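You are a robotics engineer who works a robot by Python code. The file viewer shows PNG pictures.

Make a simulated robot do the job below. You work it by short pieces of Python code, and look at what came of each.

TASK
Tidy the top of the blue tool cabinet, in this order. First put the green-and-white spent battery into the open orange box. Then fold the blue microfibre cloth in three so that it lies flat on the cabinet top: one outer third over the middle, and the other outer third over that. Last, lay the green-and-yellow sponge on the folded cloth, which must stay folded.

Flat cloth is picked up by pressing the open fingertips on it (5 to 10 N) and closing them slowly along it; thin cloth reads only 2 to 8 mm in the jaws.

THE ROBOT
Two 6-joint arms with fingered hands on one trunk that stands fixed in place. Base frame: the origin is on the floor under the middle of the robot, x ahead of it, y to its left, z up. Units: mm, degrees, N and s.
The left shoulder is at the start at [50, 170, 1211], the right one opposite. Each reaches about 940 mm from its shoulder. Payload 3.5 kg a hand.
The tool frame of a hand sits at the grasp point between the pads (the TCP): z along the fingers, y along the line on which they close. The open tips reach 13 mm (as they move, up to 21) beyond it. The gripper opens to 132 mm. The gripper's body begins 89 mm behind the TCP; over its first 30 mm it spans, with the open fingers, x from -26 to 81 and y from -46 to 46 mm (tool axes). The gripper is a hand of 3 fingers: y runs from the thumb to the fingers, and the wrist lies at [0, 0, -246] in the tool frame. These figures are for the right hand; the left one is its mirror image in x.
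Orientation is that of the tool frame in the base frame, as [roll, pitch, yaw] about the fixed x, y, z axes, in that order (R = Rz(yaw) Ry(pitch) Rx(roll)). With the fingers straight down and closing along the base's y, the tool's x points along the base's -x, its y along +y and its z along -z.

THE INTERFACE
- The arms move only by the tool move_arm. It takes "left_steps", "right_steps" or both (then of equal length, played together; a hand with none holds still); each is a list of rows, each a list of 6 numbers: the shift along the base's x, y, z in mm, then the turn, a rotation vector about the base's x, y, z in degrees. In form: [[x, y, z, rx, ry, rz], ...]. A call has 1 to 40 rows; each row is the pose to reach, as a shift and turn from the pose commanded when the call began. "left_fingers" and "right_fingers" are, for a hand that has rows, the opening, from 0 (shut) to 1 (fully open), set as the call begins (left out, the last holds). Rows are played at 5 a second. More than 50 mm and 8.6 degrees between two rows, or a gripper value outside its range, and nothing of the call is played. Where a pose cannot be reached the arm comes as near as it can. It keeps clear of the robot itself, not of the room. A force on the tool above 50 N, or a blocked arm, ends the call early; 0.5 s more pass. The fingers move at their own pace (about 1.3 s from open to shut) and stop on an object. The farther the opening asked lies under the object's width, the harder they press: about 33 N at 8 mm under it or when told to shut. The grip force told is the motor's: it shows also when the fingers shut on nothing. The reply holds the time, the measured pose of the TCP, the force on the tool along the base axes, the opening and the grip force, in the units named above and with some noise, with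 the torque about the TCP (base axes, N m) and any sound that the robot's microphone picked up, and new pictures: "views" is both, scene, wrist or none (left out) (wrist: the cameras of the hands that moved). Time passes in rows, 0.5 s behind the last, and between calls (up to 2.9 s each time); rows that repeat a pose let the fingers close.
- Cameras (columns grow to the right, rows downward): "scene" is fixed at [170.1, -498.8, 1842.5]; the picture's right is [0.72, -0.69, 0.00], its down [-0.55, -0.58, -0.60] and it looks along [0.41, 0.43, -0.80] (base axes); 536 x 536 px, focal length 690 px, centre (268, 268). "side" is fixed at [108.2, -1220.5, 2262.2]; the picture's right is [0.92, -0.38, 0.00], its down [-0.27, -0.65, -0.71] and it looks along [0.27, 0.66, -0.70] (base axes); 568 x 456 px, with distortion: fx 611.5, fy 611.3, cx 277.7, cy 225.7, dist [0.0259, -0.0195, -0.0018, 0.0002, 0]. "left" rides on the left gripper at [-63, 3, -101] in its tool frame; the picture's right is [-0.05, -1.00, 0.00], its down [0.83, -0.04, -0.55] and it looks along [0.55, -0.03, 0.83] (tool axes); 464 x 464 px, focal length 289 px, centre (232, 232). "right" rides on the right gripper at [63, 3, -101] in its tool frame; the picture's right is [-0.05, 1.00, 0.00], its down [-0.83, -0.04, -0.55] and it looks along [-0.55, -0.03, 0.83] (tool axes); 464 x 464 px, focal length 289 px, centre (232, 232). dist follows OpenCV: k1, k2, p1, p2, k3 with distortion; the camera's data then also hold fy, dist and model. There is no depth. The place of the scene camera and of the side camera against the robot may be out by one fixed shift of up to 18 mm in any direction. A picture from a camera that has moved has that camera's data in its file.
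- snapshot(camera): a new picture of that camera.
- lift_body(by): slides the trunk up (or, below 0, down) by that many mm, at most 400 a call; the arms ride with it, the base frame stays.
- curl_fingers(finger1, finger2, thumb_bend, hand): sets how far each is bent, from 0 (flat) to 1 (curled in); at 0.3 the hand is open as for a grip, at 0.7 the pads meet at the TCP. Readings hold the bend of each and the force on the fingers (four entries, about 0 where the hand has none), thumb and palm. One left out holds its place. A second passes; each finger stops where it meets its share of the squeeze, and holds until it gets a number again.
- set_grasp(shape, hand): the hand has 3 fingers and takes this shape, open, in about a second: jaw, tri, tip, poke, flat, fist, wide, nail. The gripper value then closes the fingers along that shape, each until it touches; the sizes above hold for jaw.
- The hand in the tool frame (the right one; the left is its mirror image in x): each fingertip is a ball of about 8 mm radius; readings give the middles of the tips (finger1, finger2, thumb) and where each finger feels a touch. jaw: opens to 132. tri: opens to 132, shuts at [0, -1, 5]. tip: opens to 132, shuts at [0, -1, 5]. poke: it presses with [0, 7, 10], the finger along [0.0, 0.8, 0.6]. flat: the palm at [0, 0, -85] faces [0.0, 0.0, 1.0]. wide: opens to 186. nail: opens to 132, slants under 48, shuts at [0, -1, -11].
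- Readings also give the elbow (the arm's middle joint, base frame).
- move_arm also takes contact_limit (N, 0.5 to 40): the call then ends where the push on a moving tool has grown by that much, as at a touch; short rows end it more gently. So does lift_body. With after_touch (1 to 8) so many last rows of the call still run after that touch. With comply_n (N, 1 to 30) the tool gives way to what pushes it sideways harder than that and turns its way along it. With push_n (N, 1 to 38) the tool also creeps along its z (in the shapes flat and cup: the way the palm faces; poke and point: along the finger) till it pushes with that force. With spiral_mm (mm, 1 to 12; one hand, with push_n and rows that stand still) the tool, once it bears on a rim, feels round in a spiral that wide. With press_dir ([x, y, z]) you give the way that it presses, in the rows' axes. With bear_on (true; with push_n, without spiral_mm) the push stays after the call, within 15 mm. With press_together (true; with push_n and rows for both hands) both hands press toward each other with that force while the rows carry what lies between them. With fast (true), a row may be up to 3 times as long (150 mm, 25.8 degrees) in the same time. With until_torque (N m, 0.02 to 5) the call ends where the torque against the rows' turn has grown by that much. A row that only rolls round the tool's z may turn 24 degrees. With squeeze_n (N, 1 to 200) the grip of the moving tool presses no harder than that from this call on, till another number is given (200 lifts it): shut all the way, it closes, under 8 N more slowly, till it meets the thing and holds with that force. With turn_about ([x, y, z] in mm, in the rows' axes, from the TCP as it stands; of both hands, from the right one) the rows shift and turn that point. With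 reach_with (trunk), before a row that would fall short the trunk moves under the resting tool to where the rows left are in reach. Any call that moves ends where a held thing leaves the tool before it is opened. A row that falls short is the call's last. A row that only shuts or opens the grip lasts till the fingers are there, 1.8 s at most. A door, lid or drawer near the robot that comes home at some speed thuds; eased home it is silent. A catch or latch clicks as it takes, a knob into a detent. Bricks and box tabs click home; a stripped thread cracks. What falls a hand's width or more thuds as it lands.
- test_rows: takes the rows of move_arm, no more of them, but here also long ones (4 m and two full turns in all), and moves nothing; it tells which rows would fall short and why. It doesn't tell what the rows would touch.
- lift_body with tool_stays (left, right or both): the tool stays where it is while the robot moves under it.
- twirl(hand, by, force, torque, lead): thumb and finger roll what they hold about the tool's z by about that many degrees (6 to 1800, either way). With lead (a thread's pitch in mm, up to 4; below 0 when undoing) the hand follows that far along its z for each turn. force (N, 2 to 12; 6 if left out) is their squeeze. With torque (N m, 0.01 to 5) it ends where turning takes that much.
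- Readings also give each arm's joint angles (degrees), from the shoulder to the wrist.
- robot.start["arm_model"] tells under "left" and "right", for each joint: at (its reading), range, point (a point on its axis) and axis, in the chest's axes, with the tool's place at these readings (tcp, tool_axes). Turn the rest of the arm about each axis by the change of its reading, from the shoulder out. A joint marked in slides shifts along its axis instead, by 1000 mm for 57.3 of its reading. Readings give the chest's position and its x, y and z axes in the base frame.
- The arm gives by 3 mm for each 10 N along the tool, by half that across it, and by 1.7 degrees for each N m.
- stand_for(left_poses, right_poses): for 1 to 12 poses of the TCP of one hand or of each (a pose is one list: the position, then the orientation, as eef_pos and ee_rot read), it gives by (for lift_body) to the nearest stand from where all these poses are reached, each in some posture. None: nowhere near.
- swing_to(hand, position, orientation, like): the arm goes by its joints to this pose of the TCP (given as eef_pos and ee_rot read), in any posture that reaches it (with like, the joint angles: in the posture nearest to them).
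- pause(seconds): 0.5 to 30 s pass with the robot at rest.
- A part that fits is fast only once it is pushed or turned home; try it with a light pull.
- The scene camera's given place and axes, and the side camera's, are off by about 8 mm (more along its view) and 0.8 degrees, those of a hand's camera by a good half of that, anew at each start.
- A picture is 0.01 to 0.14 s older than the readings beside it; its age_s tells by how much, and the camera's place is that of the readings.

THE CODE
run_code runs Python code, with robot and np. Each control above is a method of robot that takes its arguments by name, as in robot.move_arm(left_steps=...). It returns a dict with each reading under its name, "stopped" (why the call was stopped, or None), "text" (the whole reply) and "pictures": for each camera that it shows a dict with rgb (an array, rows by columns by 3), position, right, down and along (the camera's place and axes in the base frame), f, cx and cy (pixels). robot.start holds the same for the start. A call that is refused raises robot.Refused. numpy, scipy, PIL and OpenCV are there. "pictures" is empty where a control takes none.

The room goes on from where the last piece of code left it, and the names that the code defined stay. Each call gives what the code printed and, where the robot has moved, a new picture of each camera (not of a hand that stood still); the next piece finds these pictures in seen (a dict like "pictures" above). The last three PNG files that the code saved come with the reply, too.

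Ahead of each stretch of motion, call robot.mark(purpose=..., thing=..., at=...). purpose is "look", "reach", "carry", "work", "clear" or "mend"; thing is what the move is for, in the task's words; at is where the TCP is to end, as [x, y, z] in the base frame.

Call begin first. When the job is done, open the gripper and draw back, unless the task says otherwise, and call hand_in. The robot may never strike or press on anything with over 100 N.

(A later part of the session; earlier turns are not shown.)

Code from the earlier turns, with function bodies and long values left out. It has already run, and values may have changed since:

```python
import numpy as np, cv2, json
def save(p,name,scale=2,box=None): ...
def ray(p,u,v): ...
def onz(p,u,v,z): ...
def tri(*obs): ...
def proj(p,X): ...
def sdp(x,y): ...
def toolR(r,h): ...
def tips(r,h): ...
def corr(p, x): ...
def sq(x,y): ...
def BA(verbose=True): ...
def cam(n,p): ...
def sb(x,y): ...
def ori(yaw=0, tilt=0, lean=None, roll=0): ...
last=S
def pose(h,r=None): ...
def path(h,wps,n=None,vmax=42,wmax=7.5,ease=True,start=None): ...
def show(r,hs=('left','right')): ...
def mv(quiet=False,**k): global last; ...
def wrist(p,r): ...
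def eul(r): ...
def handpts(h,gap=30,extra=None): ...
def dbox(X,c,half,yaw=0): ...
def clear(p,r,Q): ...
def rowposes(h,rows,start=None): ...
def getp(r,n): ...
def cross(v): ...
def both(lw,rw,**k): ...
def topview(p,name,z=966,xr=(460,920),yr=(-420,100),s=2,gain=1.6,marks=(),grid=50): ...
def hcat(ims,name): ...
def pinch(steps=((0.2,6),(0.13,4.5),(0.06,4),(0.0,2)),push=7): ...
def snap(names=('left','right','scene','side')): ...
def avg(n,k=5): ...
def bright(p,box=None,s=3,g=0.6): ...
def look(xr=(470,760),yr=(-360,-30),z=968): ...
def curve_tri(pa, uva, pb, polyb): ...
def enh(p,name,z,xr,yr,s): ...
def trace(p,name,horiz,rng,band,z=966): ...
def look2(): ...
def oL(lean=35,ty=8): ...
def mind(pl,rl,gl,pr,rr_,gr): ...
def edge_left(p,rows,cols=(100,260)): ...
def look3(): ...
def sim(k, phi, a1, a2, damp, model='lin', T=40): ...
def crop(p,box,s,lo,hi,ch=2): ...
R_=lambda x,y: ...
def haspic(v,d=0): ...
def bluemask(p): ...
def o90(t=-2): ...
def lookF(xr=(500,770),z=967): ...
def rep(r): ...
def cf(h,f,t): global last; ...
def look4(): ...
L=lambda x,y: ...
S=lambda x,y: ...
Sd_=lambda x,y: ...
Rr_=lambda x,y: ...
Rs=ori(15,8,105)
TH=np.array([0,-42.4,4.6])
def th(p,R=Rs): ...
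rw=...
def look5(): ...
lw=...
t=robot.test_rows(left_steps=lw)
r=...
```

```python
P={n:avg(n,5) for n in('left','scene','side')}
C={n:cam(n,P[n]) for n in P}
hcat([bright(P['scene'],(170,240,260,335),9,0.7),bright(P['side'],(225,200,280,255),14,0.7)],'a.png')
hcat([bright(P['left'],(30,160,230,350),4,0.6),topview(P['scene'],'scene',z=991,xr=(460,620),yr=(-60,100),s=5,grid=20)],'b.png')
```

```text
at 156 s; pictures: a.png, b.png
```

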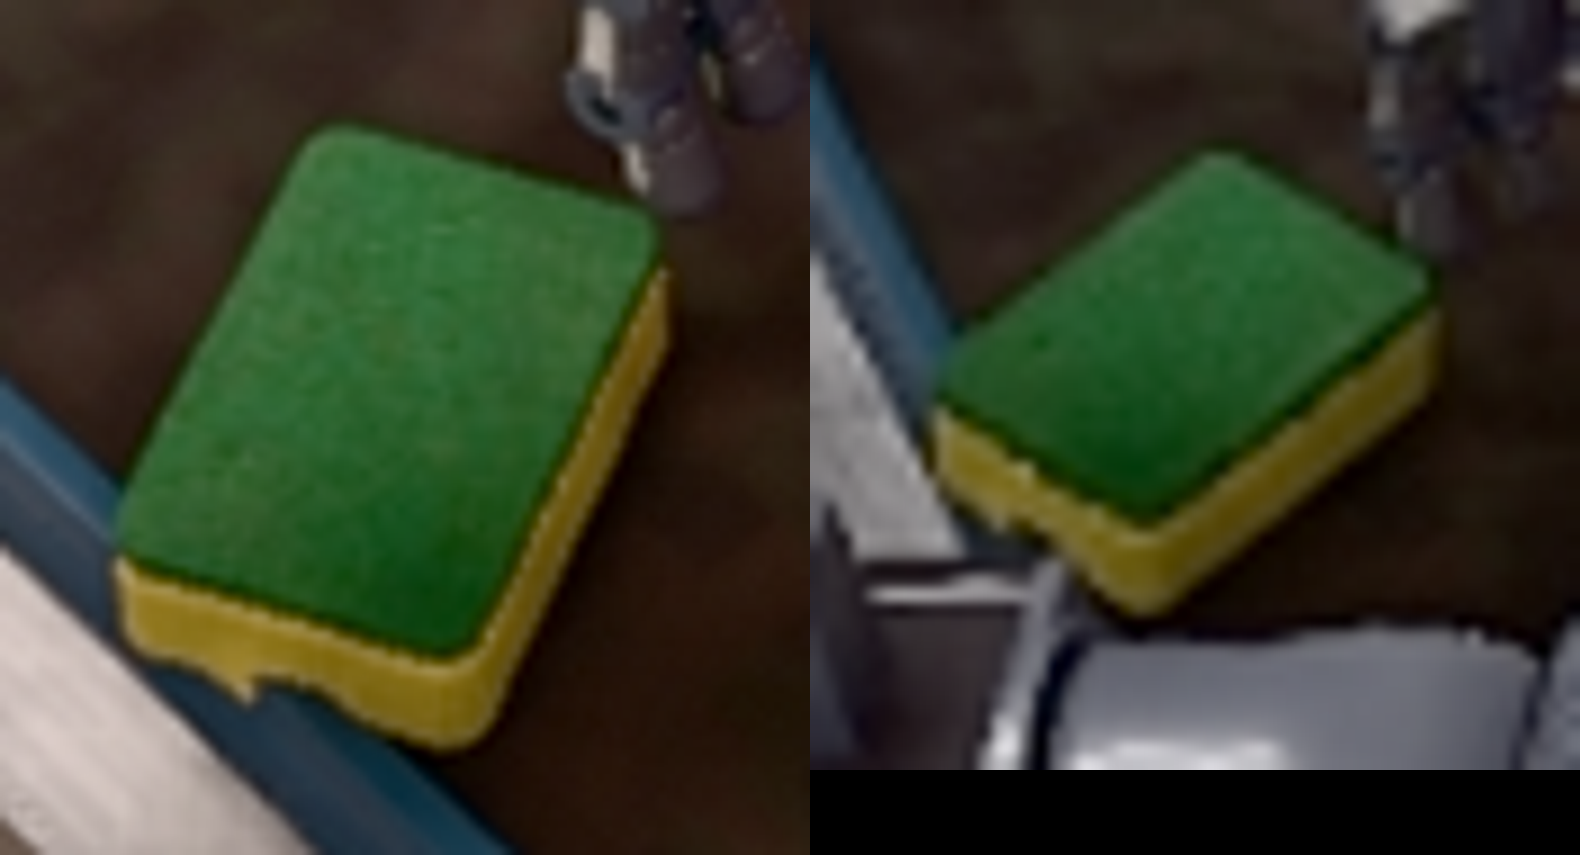

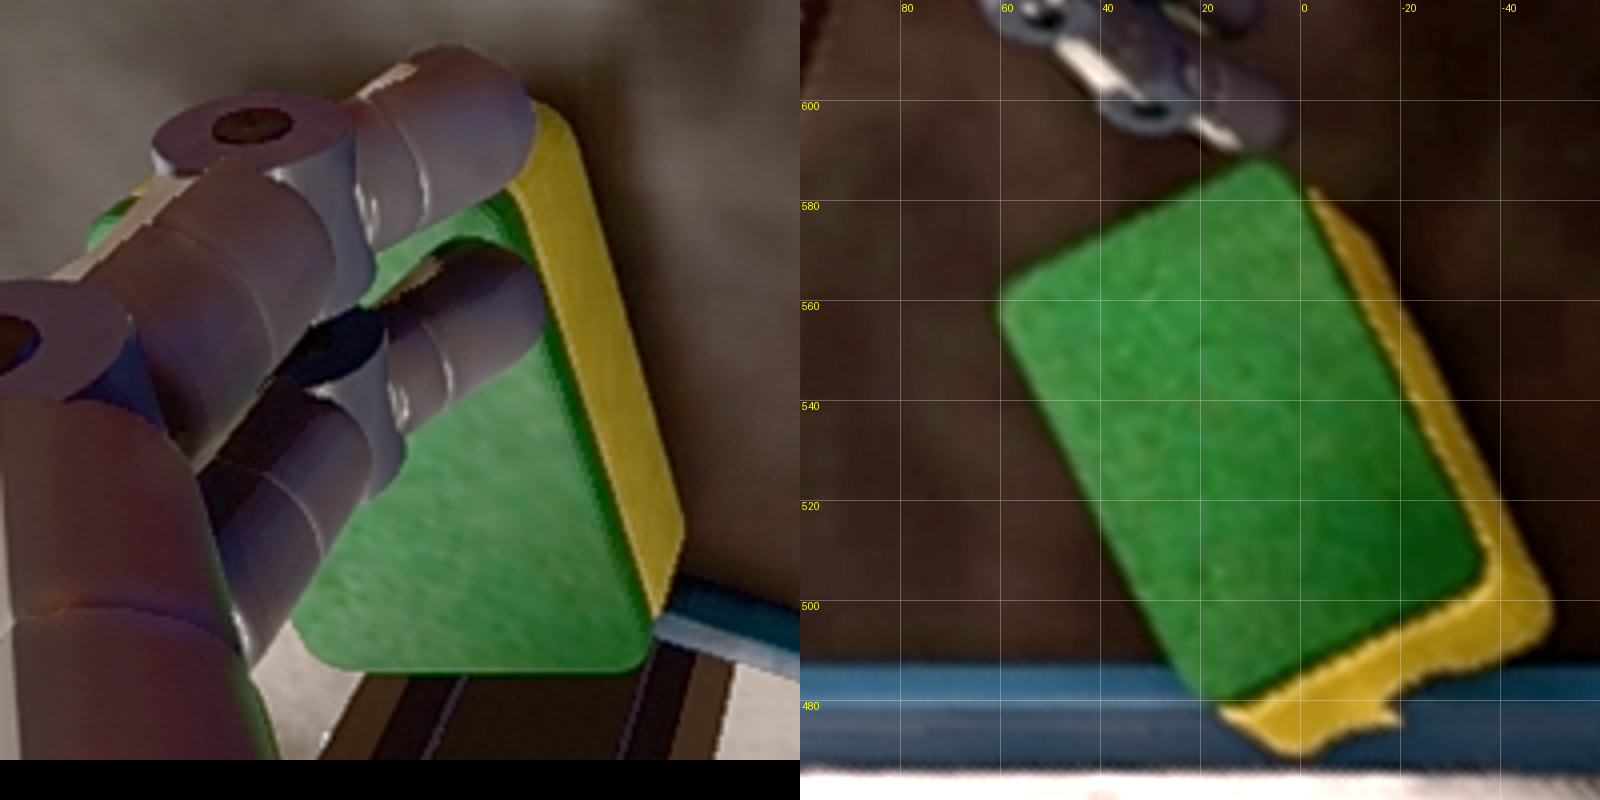

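```python
robot.mark(purpose="reach",thing="green-and-yellow sponge",at=[537,13.5,985])
lw=path('left',[((585,-18,1026),ori(20,4,110)),((548,8,1028),ori(26)),((537,13.5,1010),ori(27))],vmax=22,wmax=5)
t=robot.test_rows(left_steps=lw);print(len(lw),t['text'])
if 'every row' in t['text']:
    r=mv(True,left_steps=lw,left_fingers=0.7);rep(r)
    P={n:avg(n,2) for n in('left','scene')}
    tt=tips(last,'left')
    hcat([topview(P['left'],'left',z=991,xr=(460,620),yr=(-70,100),s=4.5,grid=20,marks=tt),bright(P['left'],(0,0,464,464),1.6,0.6)],'a.png')
```

```text
6 every row is in reach
left fingertips at the last pose, as now bent (base frame): [[531.0, 56.0, 1006.0], [509.0, 46.0, 1006.0], [557.0, -22.0, 1007.0]]
158.0 None
  left [536.8, 15.1, 1010.9] [-179.9, 0.2, -152.9] F [0.0, -0.4, 0.2] T [-0.01, -0.01, -0.02] gap 89.6 ff 0.2 [[522.4, 68.4, 1005.7], [501.5, 57.3, 1005.9], [561.8, -34.0, 1006.5]]
  right [545.4, -471.1, 1084.0] [-179.6, 21.7, 155.0] F [0.0, 0.2, -0.2] T [-0.01, -0.02, 0.03] gap 43.1 ff 0.1 [[549.2, -441.2, 1075.2], [571.1, -449.9, 1084.1], [533.7, -500.7, 1081.1]]
at 158 s; pictures: scene, left, side, a.png
```

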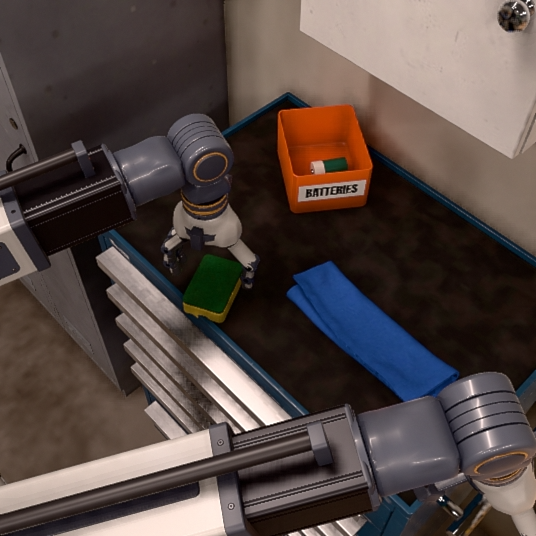

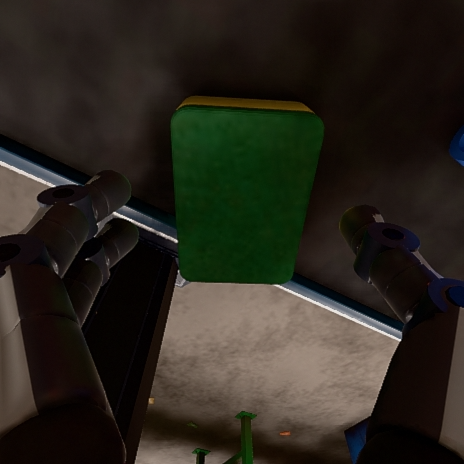

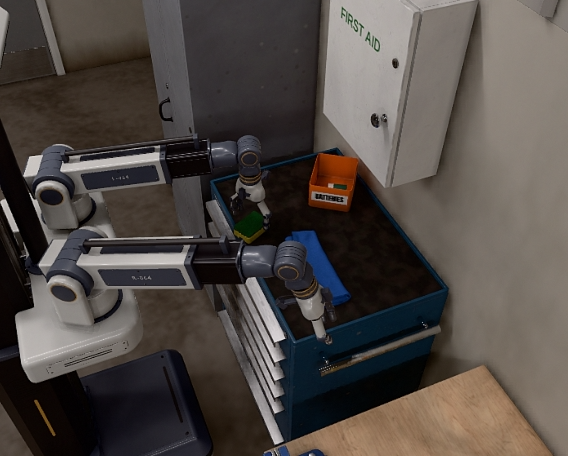

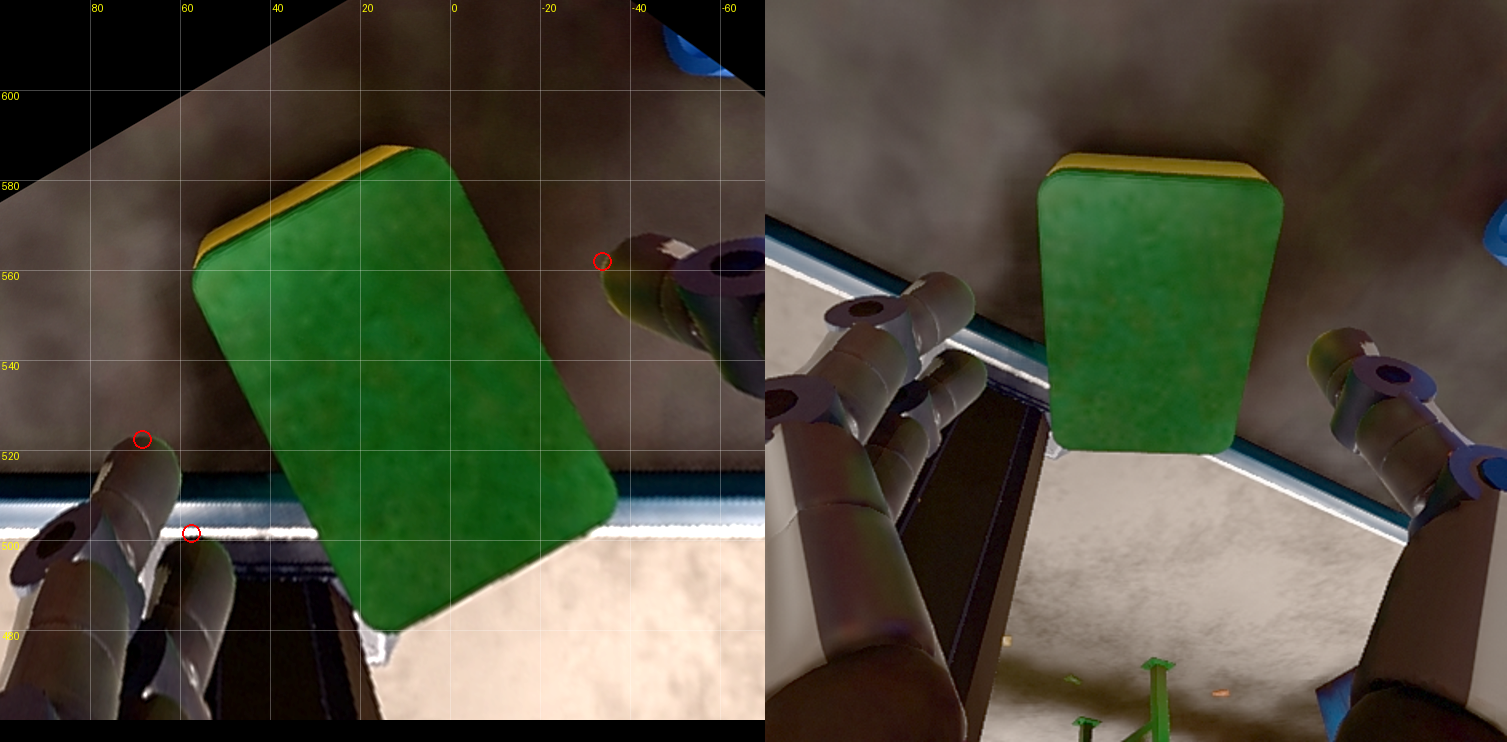

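```python
lw=path('left',[((535.5,11,998),ori(27)),((535.5,11,985),None)],n=3)
r=mv(True,left_steps=lw);rep(r)
r=mv(True,left_steps=[[0]*6],left_fingers=0.3,squeeze_n=8);rep(r)
print(r['left_finger forces'])
```

```text
159.0 None
  left [535.2, 11.0, 984.2] [180.0, 0.1, -153.0] F [1.0, 0.5, -1.1] T [-0.01, 0.02, 0.01] gap 89.6 ff 0.1 [[520.8, 64.3, 979.1], [500.0, 53.3, 979.3], [560.1, -38.1, 979.7]]
  right [545.4, -471.2, 1084.0] [-179.6, 21.7, 155.0] F [-0.8, -0.4, 0.4] T [0.0, 0.01, 0.01] gap 43.1 ff 0.0 [[549.2, -441.3, 1075.2], [571.1, -450.0, 1084.1], [533.7, -500.8, 1081.1]]
160.3 None
  left [535.4, 11.3, 984.2] [180.0, 0.2, -153.0] F [0.1, 0.5, -0.9] T [0.03, -0.02, -0.02] gap 50.6 ff 8.1 [[531.6, 45.9, 977.9], [510.4, 36.0, 978.1], [551.5, -20.7, 979.6]]
  right [545.4, -471.1, 1084.0] [-179.6, 21.7, 155.0] F [-1.0, -0.4, 0.3] T [0.0, 0.02, -0.01] gap 43.1 ff 0.0 [[549.2, -441.2, 1075.2], [571.1, -449.9, 1084.1], [533.7, -500.7, 1081.1]]
[0.0, 0.1, 0.0, 0.0, 0.1, 0.2]
at 161 s; pictures: scene, left, side
```

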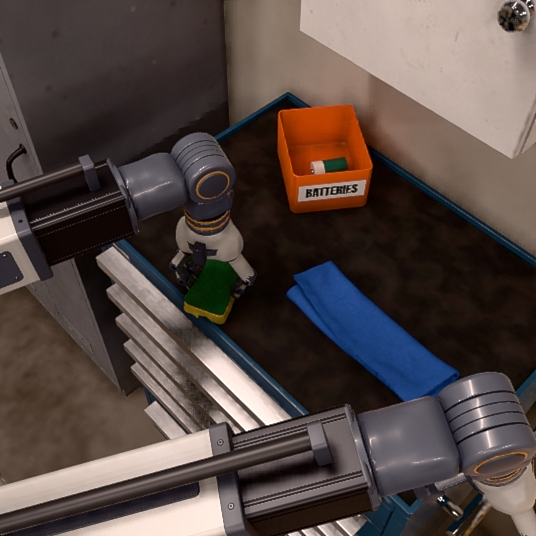

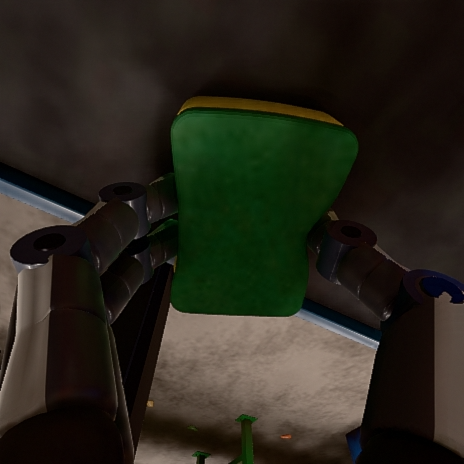

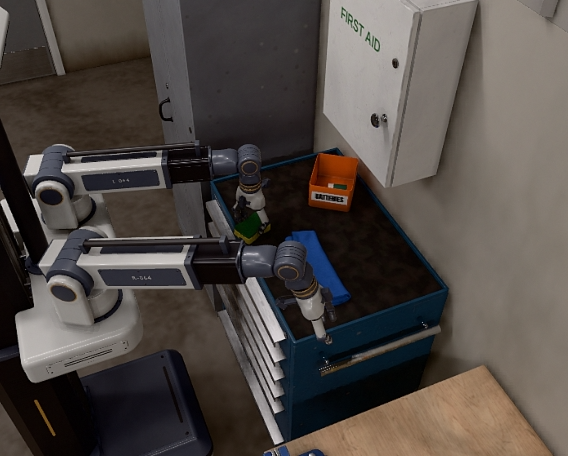

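```python
robot.mark(purpose="carry",thing="green-and-yellow sponge",at=[642,-194,999])
lw=path('left',[((540,8,1012),ori(22)),((575,-50,1046),ori(-15)),((628,-160,1042),ori(-72)),((642,-194,1016),ori(-92))],vmax=30,wmax=7.5)
t=robot.test_rows(left_steps=lw);print(len(lw),t['text'])
pr,rr=pose('right');print(min(mind(p,r_,51,pr,rr,43) for p,r_ in rowposes('left',lw)),min(clear(p,r_,handpts('left',51))['fa'] for p,r_ in rowposes('left',lw)))
if 'every row' in t['text']:
    r=mv(True,left_steps=lw);rep(r)
    P=look5()
    hcat([topview(P['left'],'left',z=980,xr=(560,730),yr=(-330,-70),s=3.5,grid=20,marks=tips(last,'left')),bright(P['left'],(0,0,464,464),1.4,0.6)],'a.png')
```

```text
19 every row is in reach
left fingertips at the last pose, as now bent (base frame): [[671.0, -207.0, 1012.0], [673.0, -184.0, 1012.0], [609.0, -193.0, 1013.0]]
153 98
165.0 None
  left [643.9, -194.8, 1017.2] [179.6, -0.3, 88.1] F [0.3, 0.4, 0.0] T [-0.01, 0.02, -0.06] gap 40.4 ff 2.3 [[669.0, -207.8, 1011.1], [668.1, -182.8, 1011.9], [610.4, -193.8, 1012.6]]
  right [545.6, -471.5, 1083.8] [-179.6, 21.7, 155.0] F [-0.7, 0.2, -0.1] T [0.01, -0.02, 0.01] gap 43.1 ff 0.1 [[549.4, -441.6, 1075.0], [571.3, -450.3, 1083.9], [533.9, -501.1, 1080.9]]
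at 165 s; pictures: scene, left, side, b.png, c.png, a.png
```

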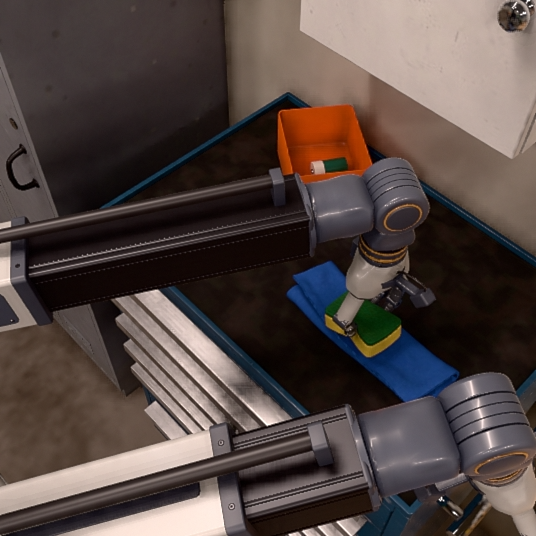

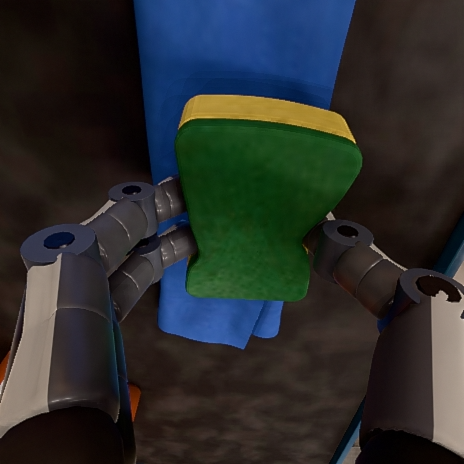

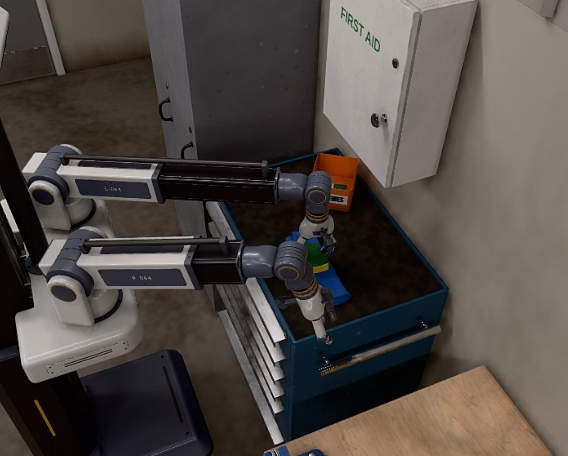

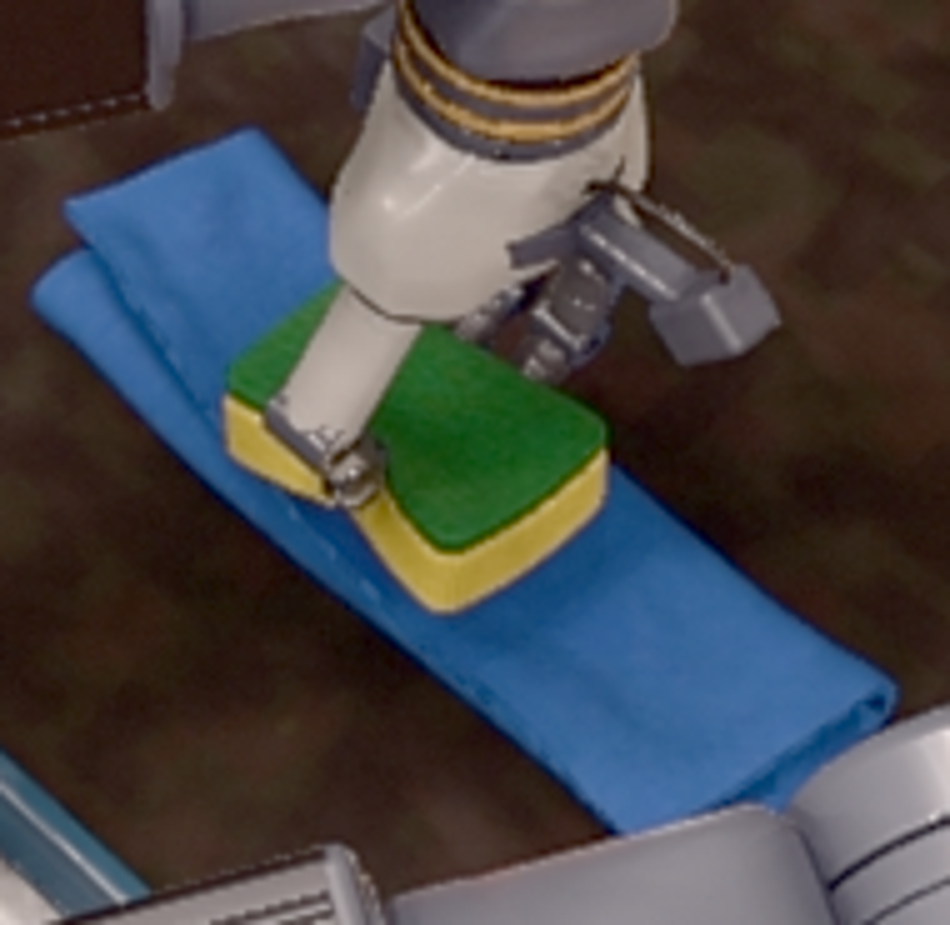

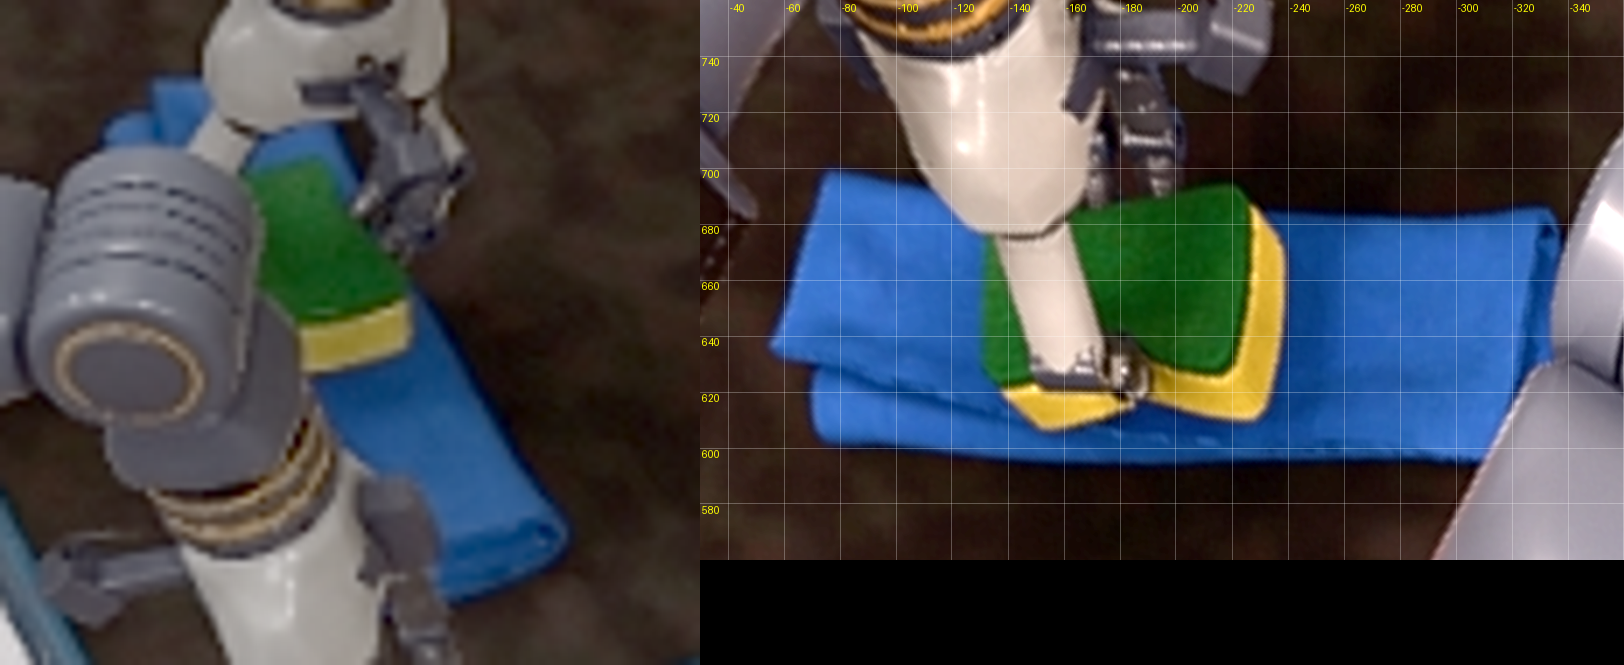

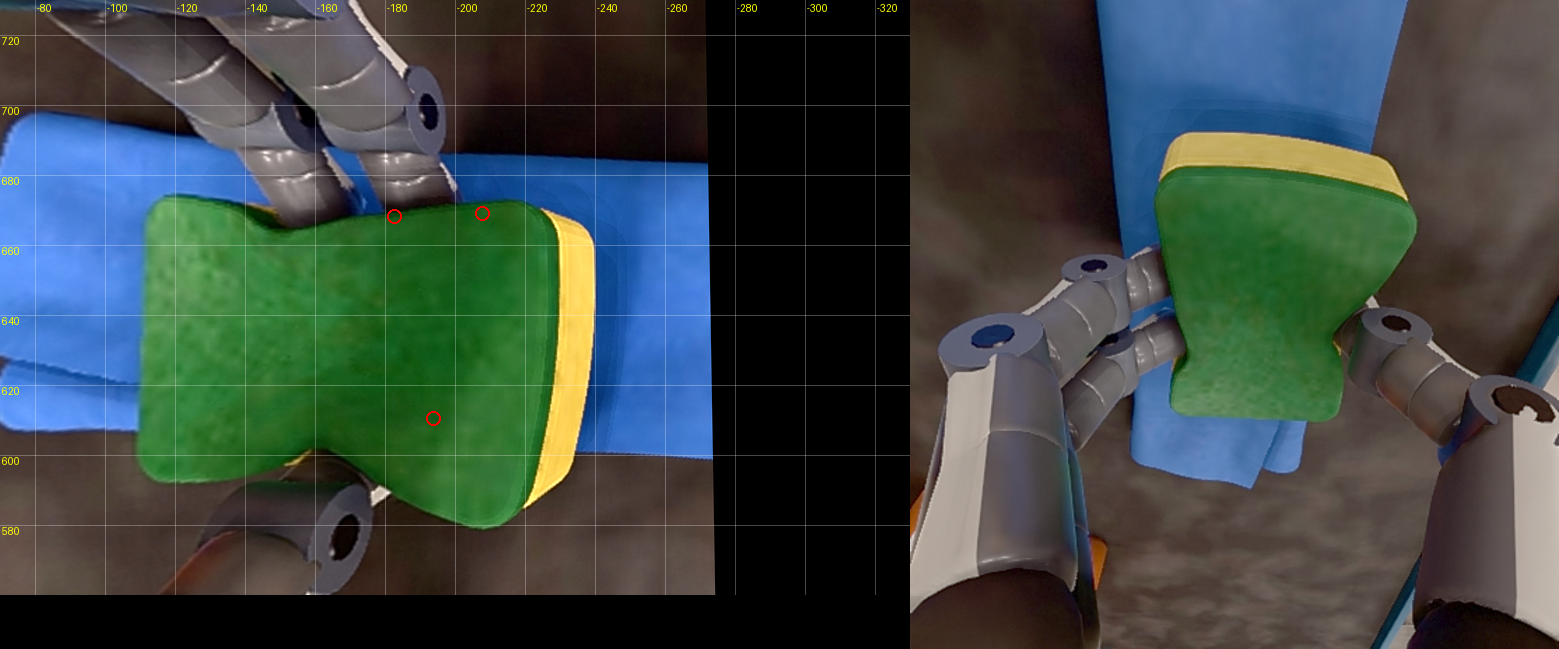

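```python
C={n:cam(n,P[n]) for n in P}
print('corner',tri((C['left'],244,349),(C['scene'],280+64/5,235+207/5)),tri((C['left'],244,349),(C['side'],270+153/7,220+78/7)))
lw=path('left',[((646,-190,1006),ori(-92)),((646,-190,994),None)],n=6,ease=False)
t=robot.test_rows(left_steps=lw);print(t['text'])
r=mv(True,left_steps=lw,contact_limit=1.5);rep(r)
P=look5()
```

```text
corner (array([632.4, -57.8, 982.7]), [0.4, 0.4]) (array([633.1, -57.4, 983.4]), [0.7, 0.7])
every row is in reach
left fingertips at the last pose, as now bent (base frame): [[670.0, -203.0, 989.0], [670.0, -179.0, 989.0], [612.0, -188.0, 990.0]]
166.7 stopped in row 6 (left hand): the force on the tool changed by as much as was asked; the commanded pose now lies on the row's line, as far along as the tool got
  left [646.1, -190.2, 1001.0] [179.9, 0.1, 87.7] F [0.7, 0.2, 1.8] T [0.0, 0.0, -0.01] gap 36.9 ff 7.5 [[668.7, -203.0, 996.1], [670.0, -179.0, 996.2], [616.4, -187.9, 996.8]]
  right [545.5, -471.5, 1083.7] [-179.7, 21.7, 155.0] F [-0.3, 0.8, 0.6] T [0.0, 0.03, 0.0] gap 43.1 ff 0.1 [[549.3, -441.6, 1074.9], [571.1, -450.3, 1083.8], [533.8, -501.1, 1080.8]]
at 167 s; pictures: scene, left, side, a.png, b.png, c.png
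```

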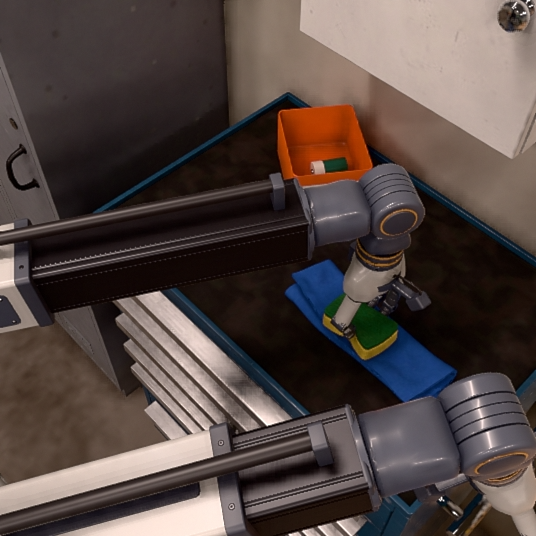

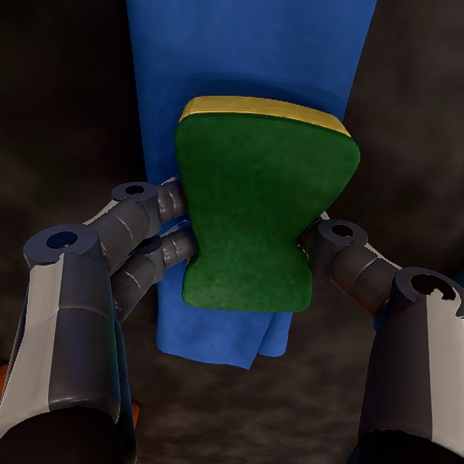

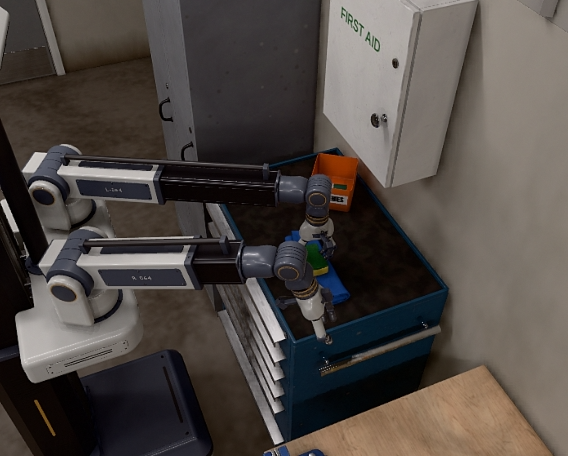

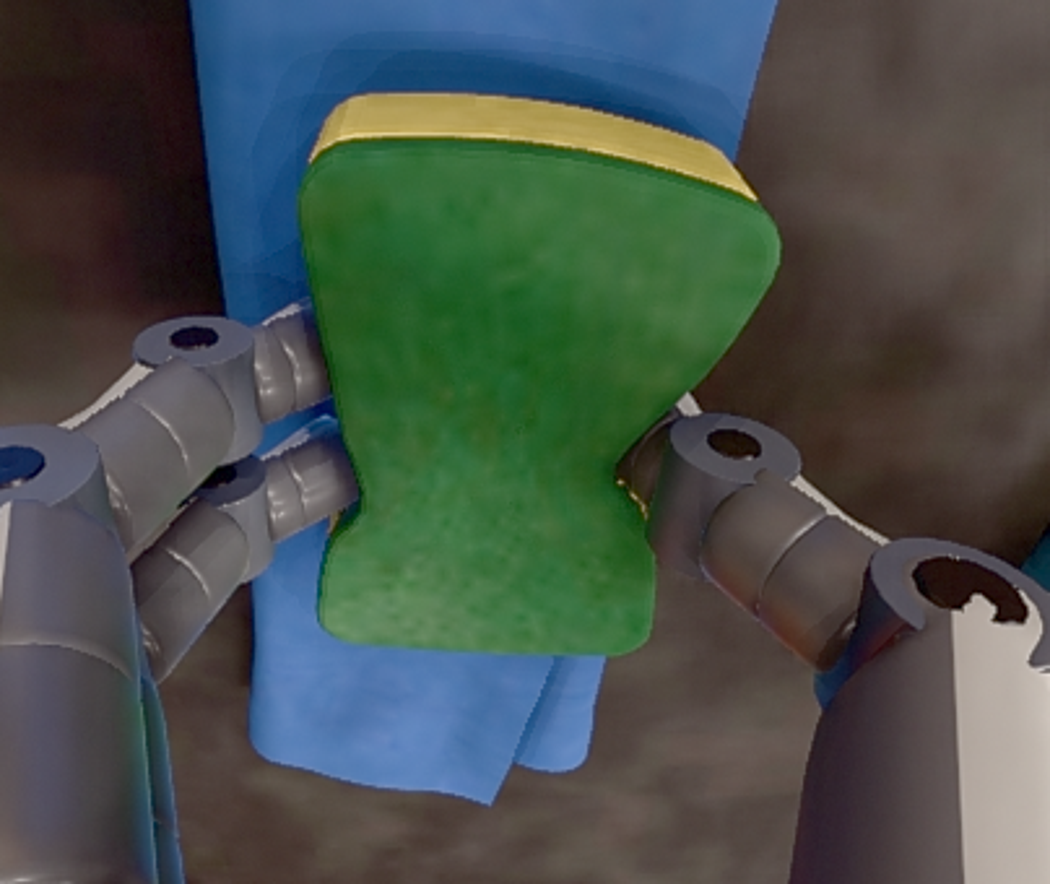

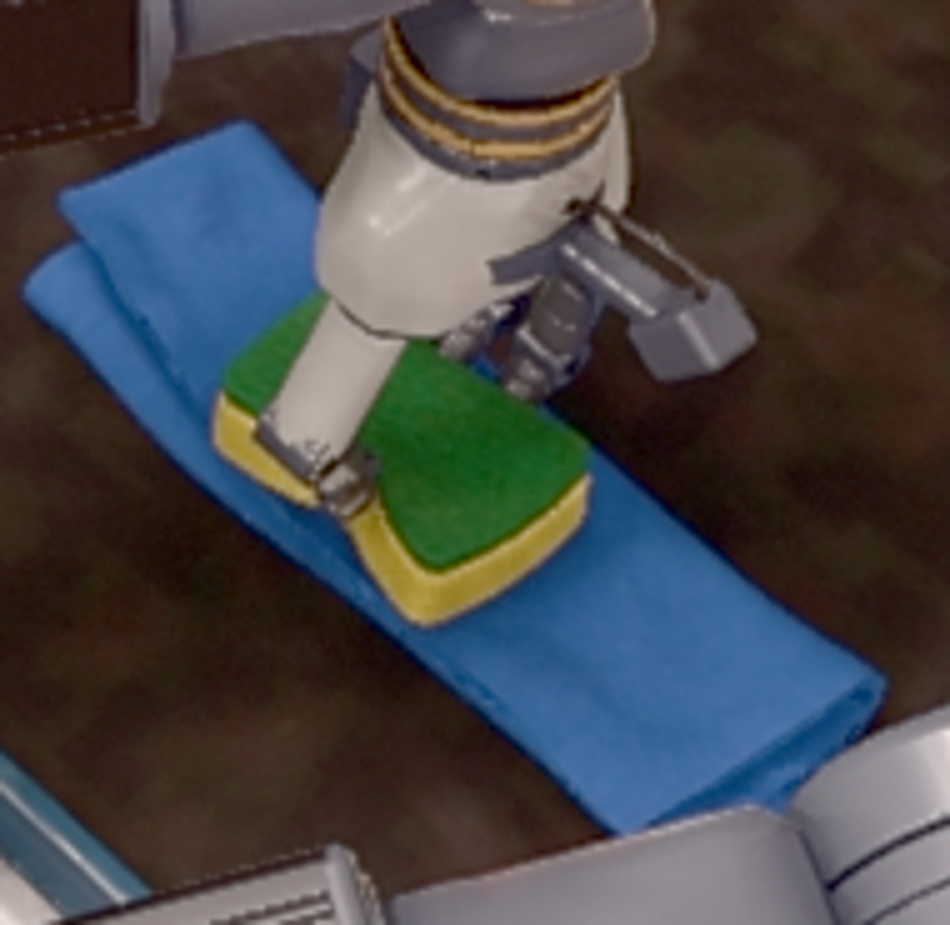

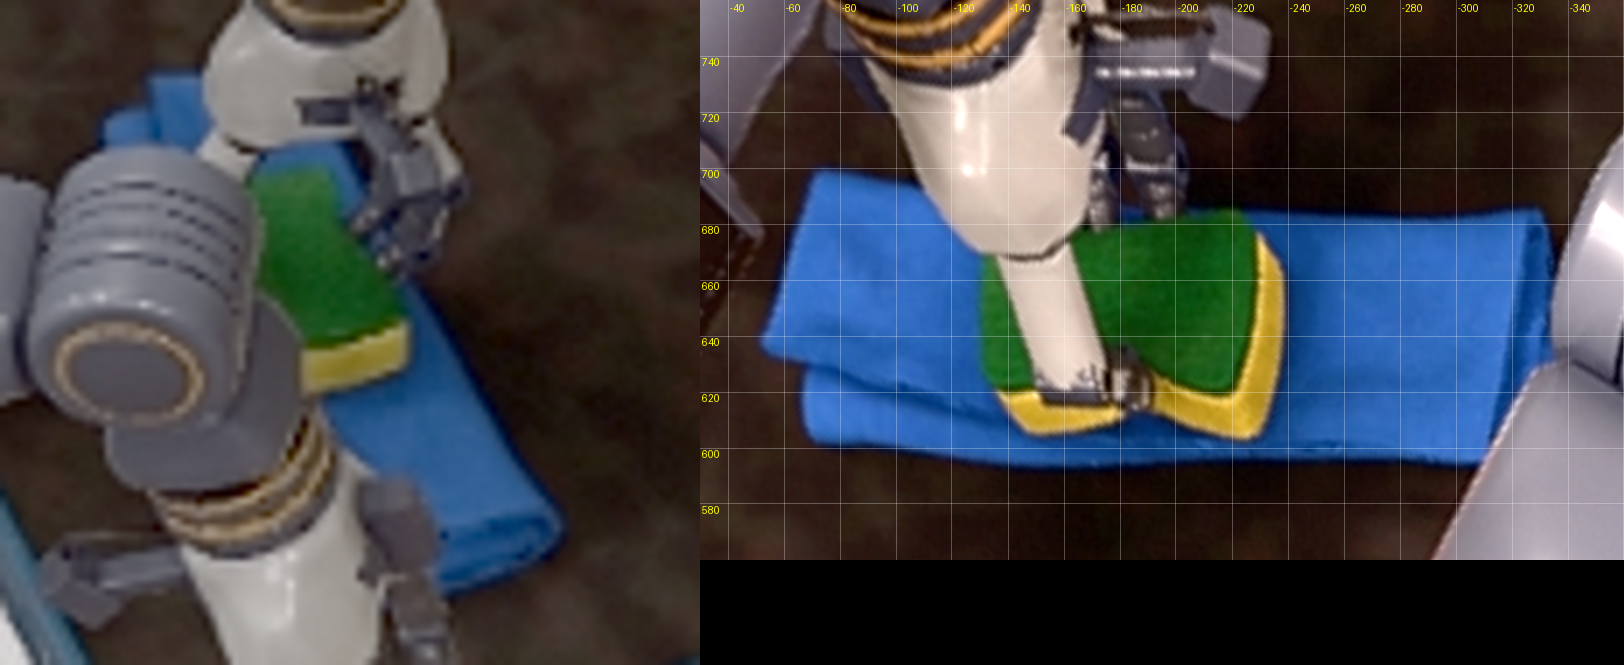

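```python
robot.mark(purpose="clear",thing="green-and-yellow sponge",at=[545,60,1140])
lw=[[0]*6]*3+path('left',[((644,-184,1030),None),((622,-135,1080),ori(-85)),((545,60,1140),ori(-60))],vmax=34)
t=robot.test_rows(left_steps=lw);print(len(lw),t['text'])
print(min(clear(p,r_,handpts('left',92))['fa'] for p,r_ in rowposes('left',lw)),min(clear(p,r_,handpts('left',92))['box'] for p,r_ in rowposes('left',lw)))
if 'every row' in t['text']:
    r=mv(True,left_steps=lw,left_fingers=0.72);rep(r)
    P={n:avg(n,3) for n in('scene','side')}
    hcat([bright(P['scene'],(265,90,480,420),3.6,0.6)],'a.png')
    hcat([bright(P['side'],(270,220,370,315),7,0.6),topview(P['scene'],'scene',z=978,xr=(560,760),yr=(-360,-30),s=2.8,grid=20)],'c.png')
```

```text
14 every row is in reach
left fingertips at the last pose, as now bent (base frame): [[570.0, 62.0, 1135.0], [558.0, 82.0, 1135.0], [518.0, 45.0, 1136.0]]
95 126
170.8 None
  left [547.2, 61.2, 1137.2] [-179.5, -0.1, 120.2] F [0.1, 0.4, 0.0] T [0.01, 0.0, -0.01] gap 91.8 ff 0.1 [[601.4, 78.7, 1131.8], [589.3, 98.7, 1132.3], [498.8, 33.4, 1133.5]]
  right [545.4, -471.1, 1084.0] [-179.6, 21.7, 155.1] F [0.0, -0.7, 0.2] T [0.0, -0.03, -0.02] gap 43.1 ff 0.0 [[549.1, -441.2, 1075.2], [571.0, -449.8, 1084.1], [533.7, -500.8, 1081.1]]
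at 171 s; pictures: scene, left, side, a.png, c.png
```

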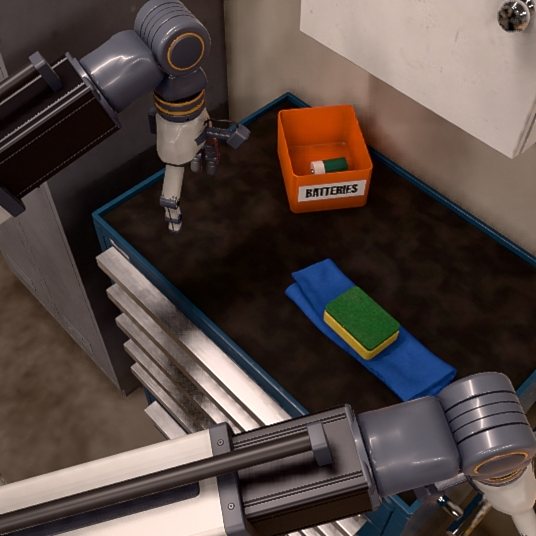

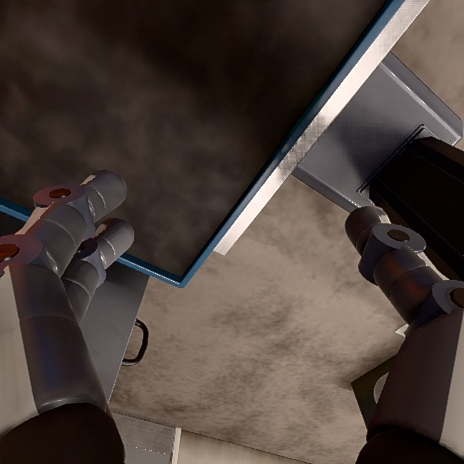

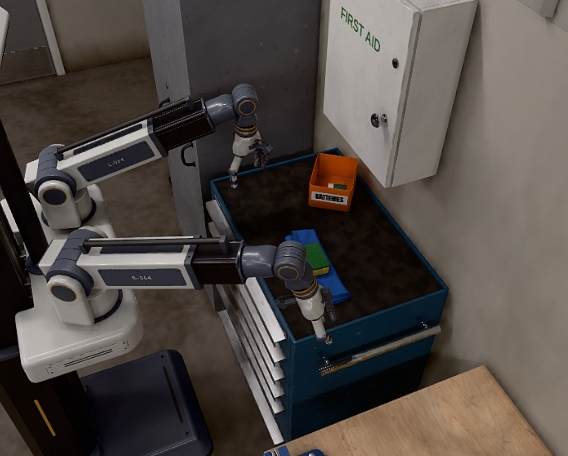

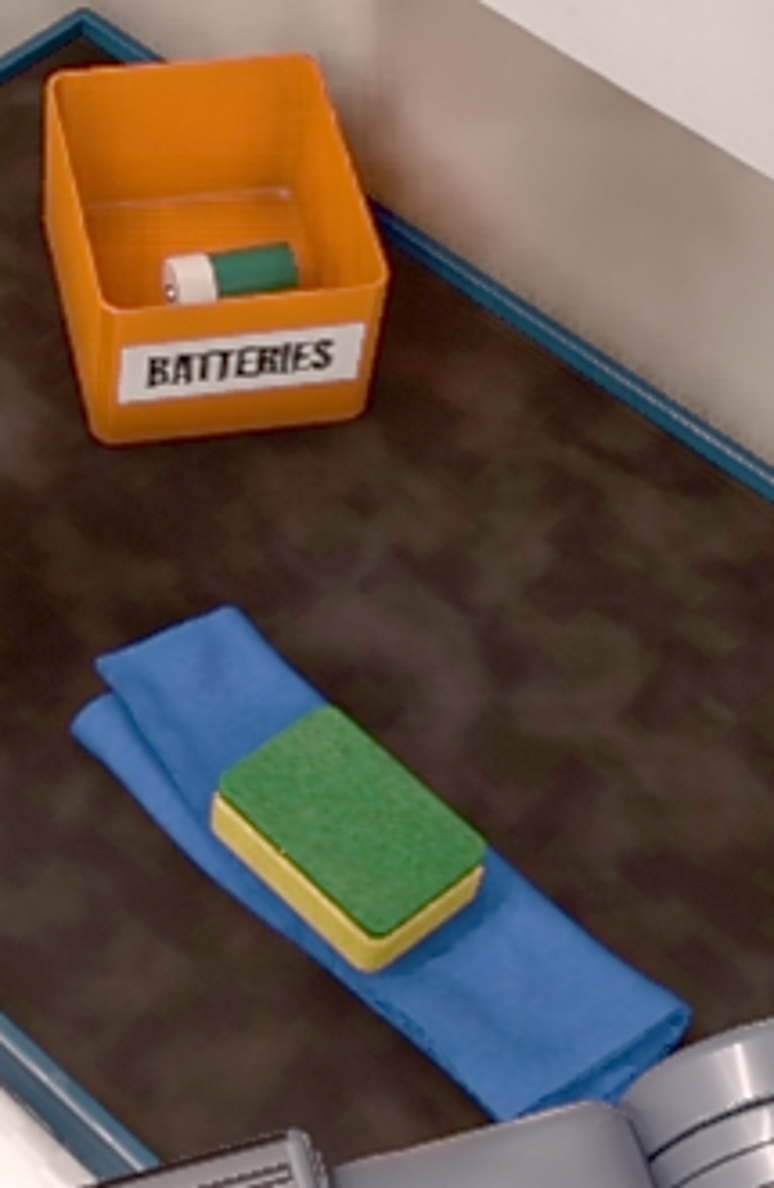

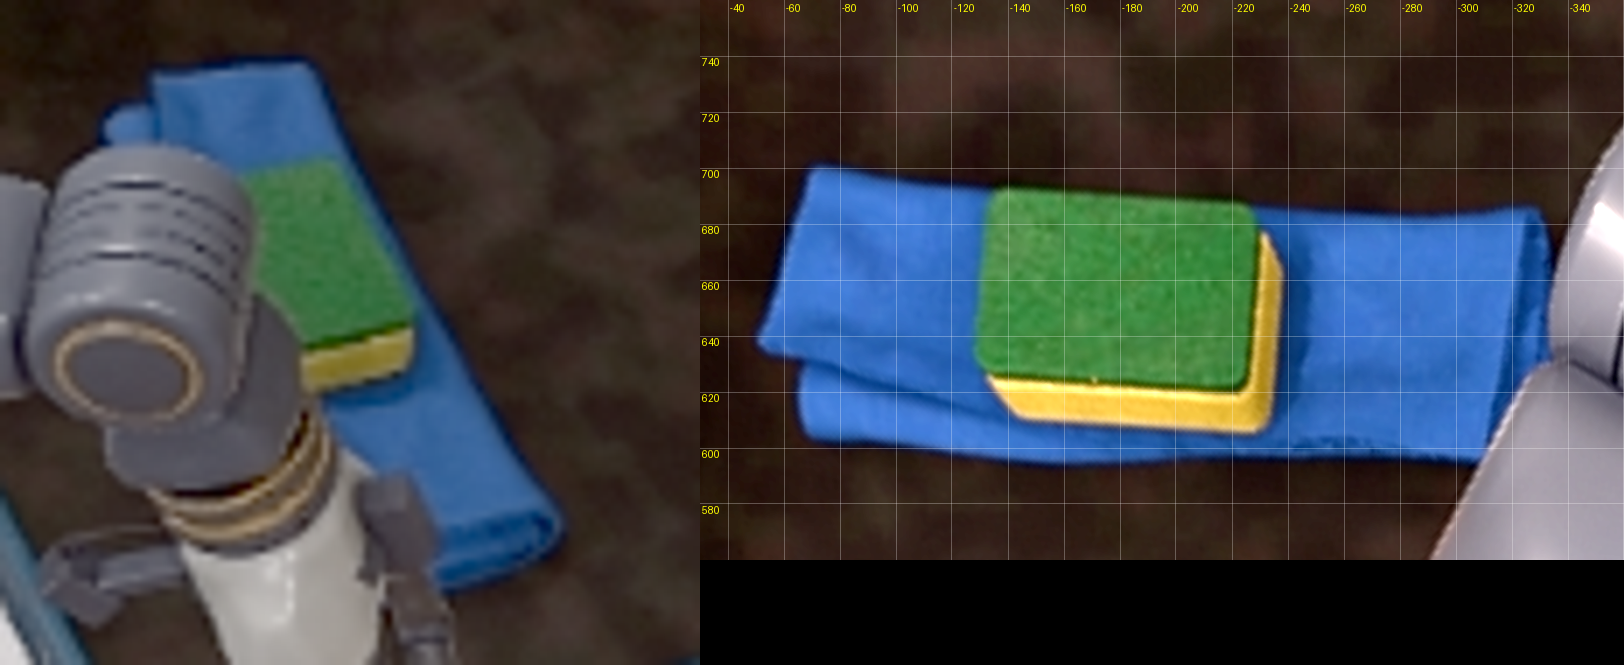

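Request:
hand_in()

```text
Handed in.
```

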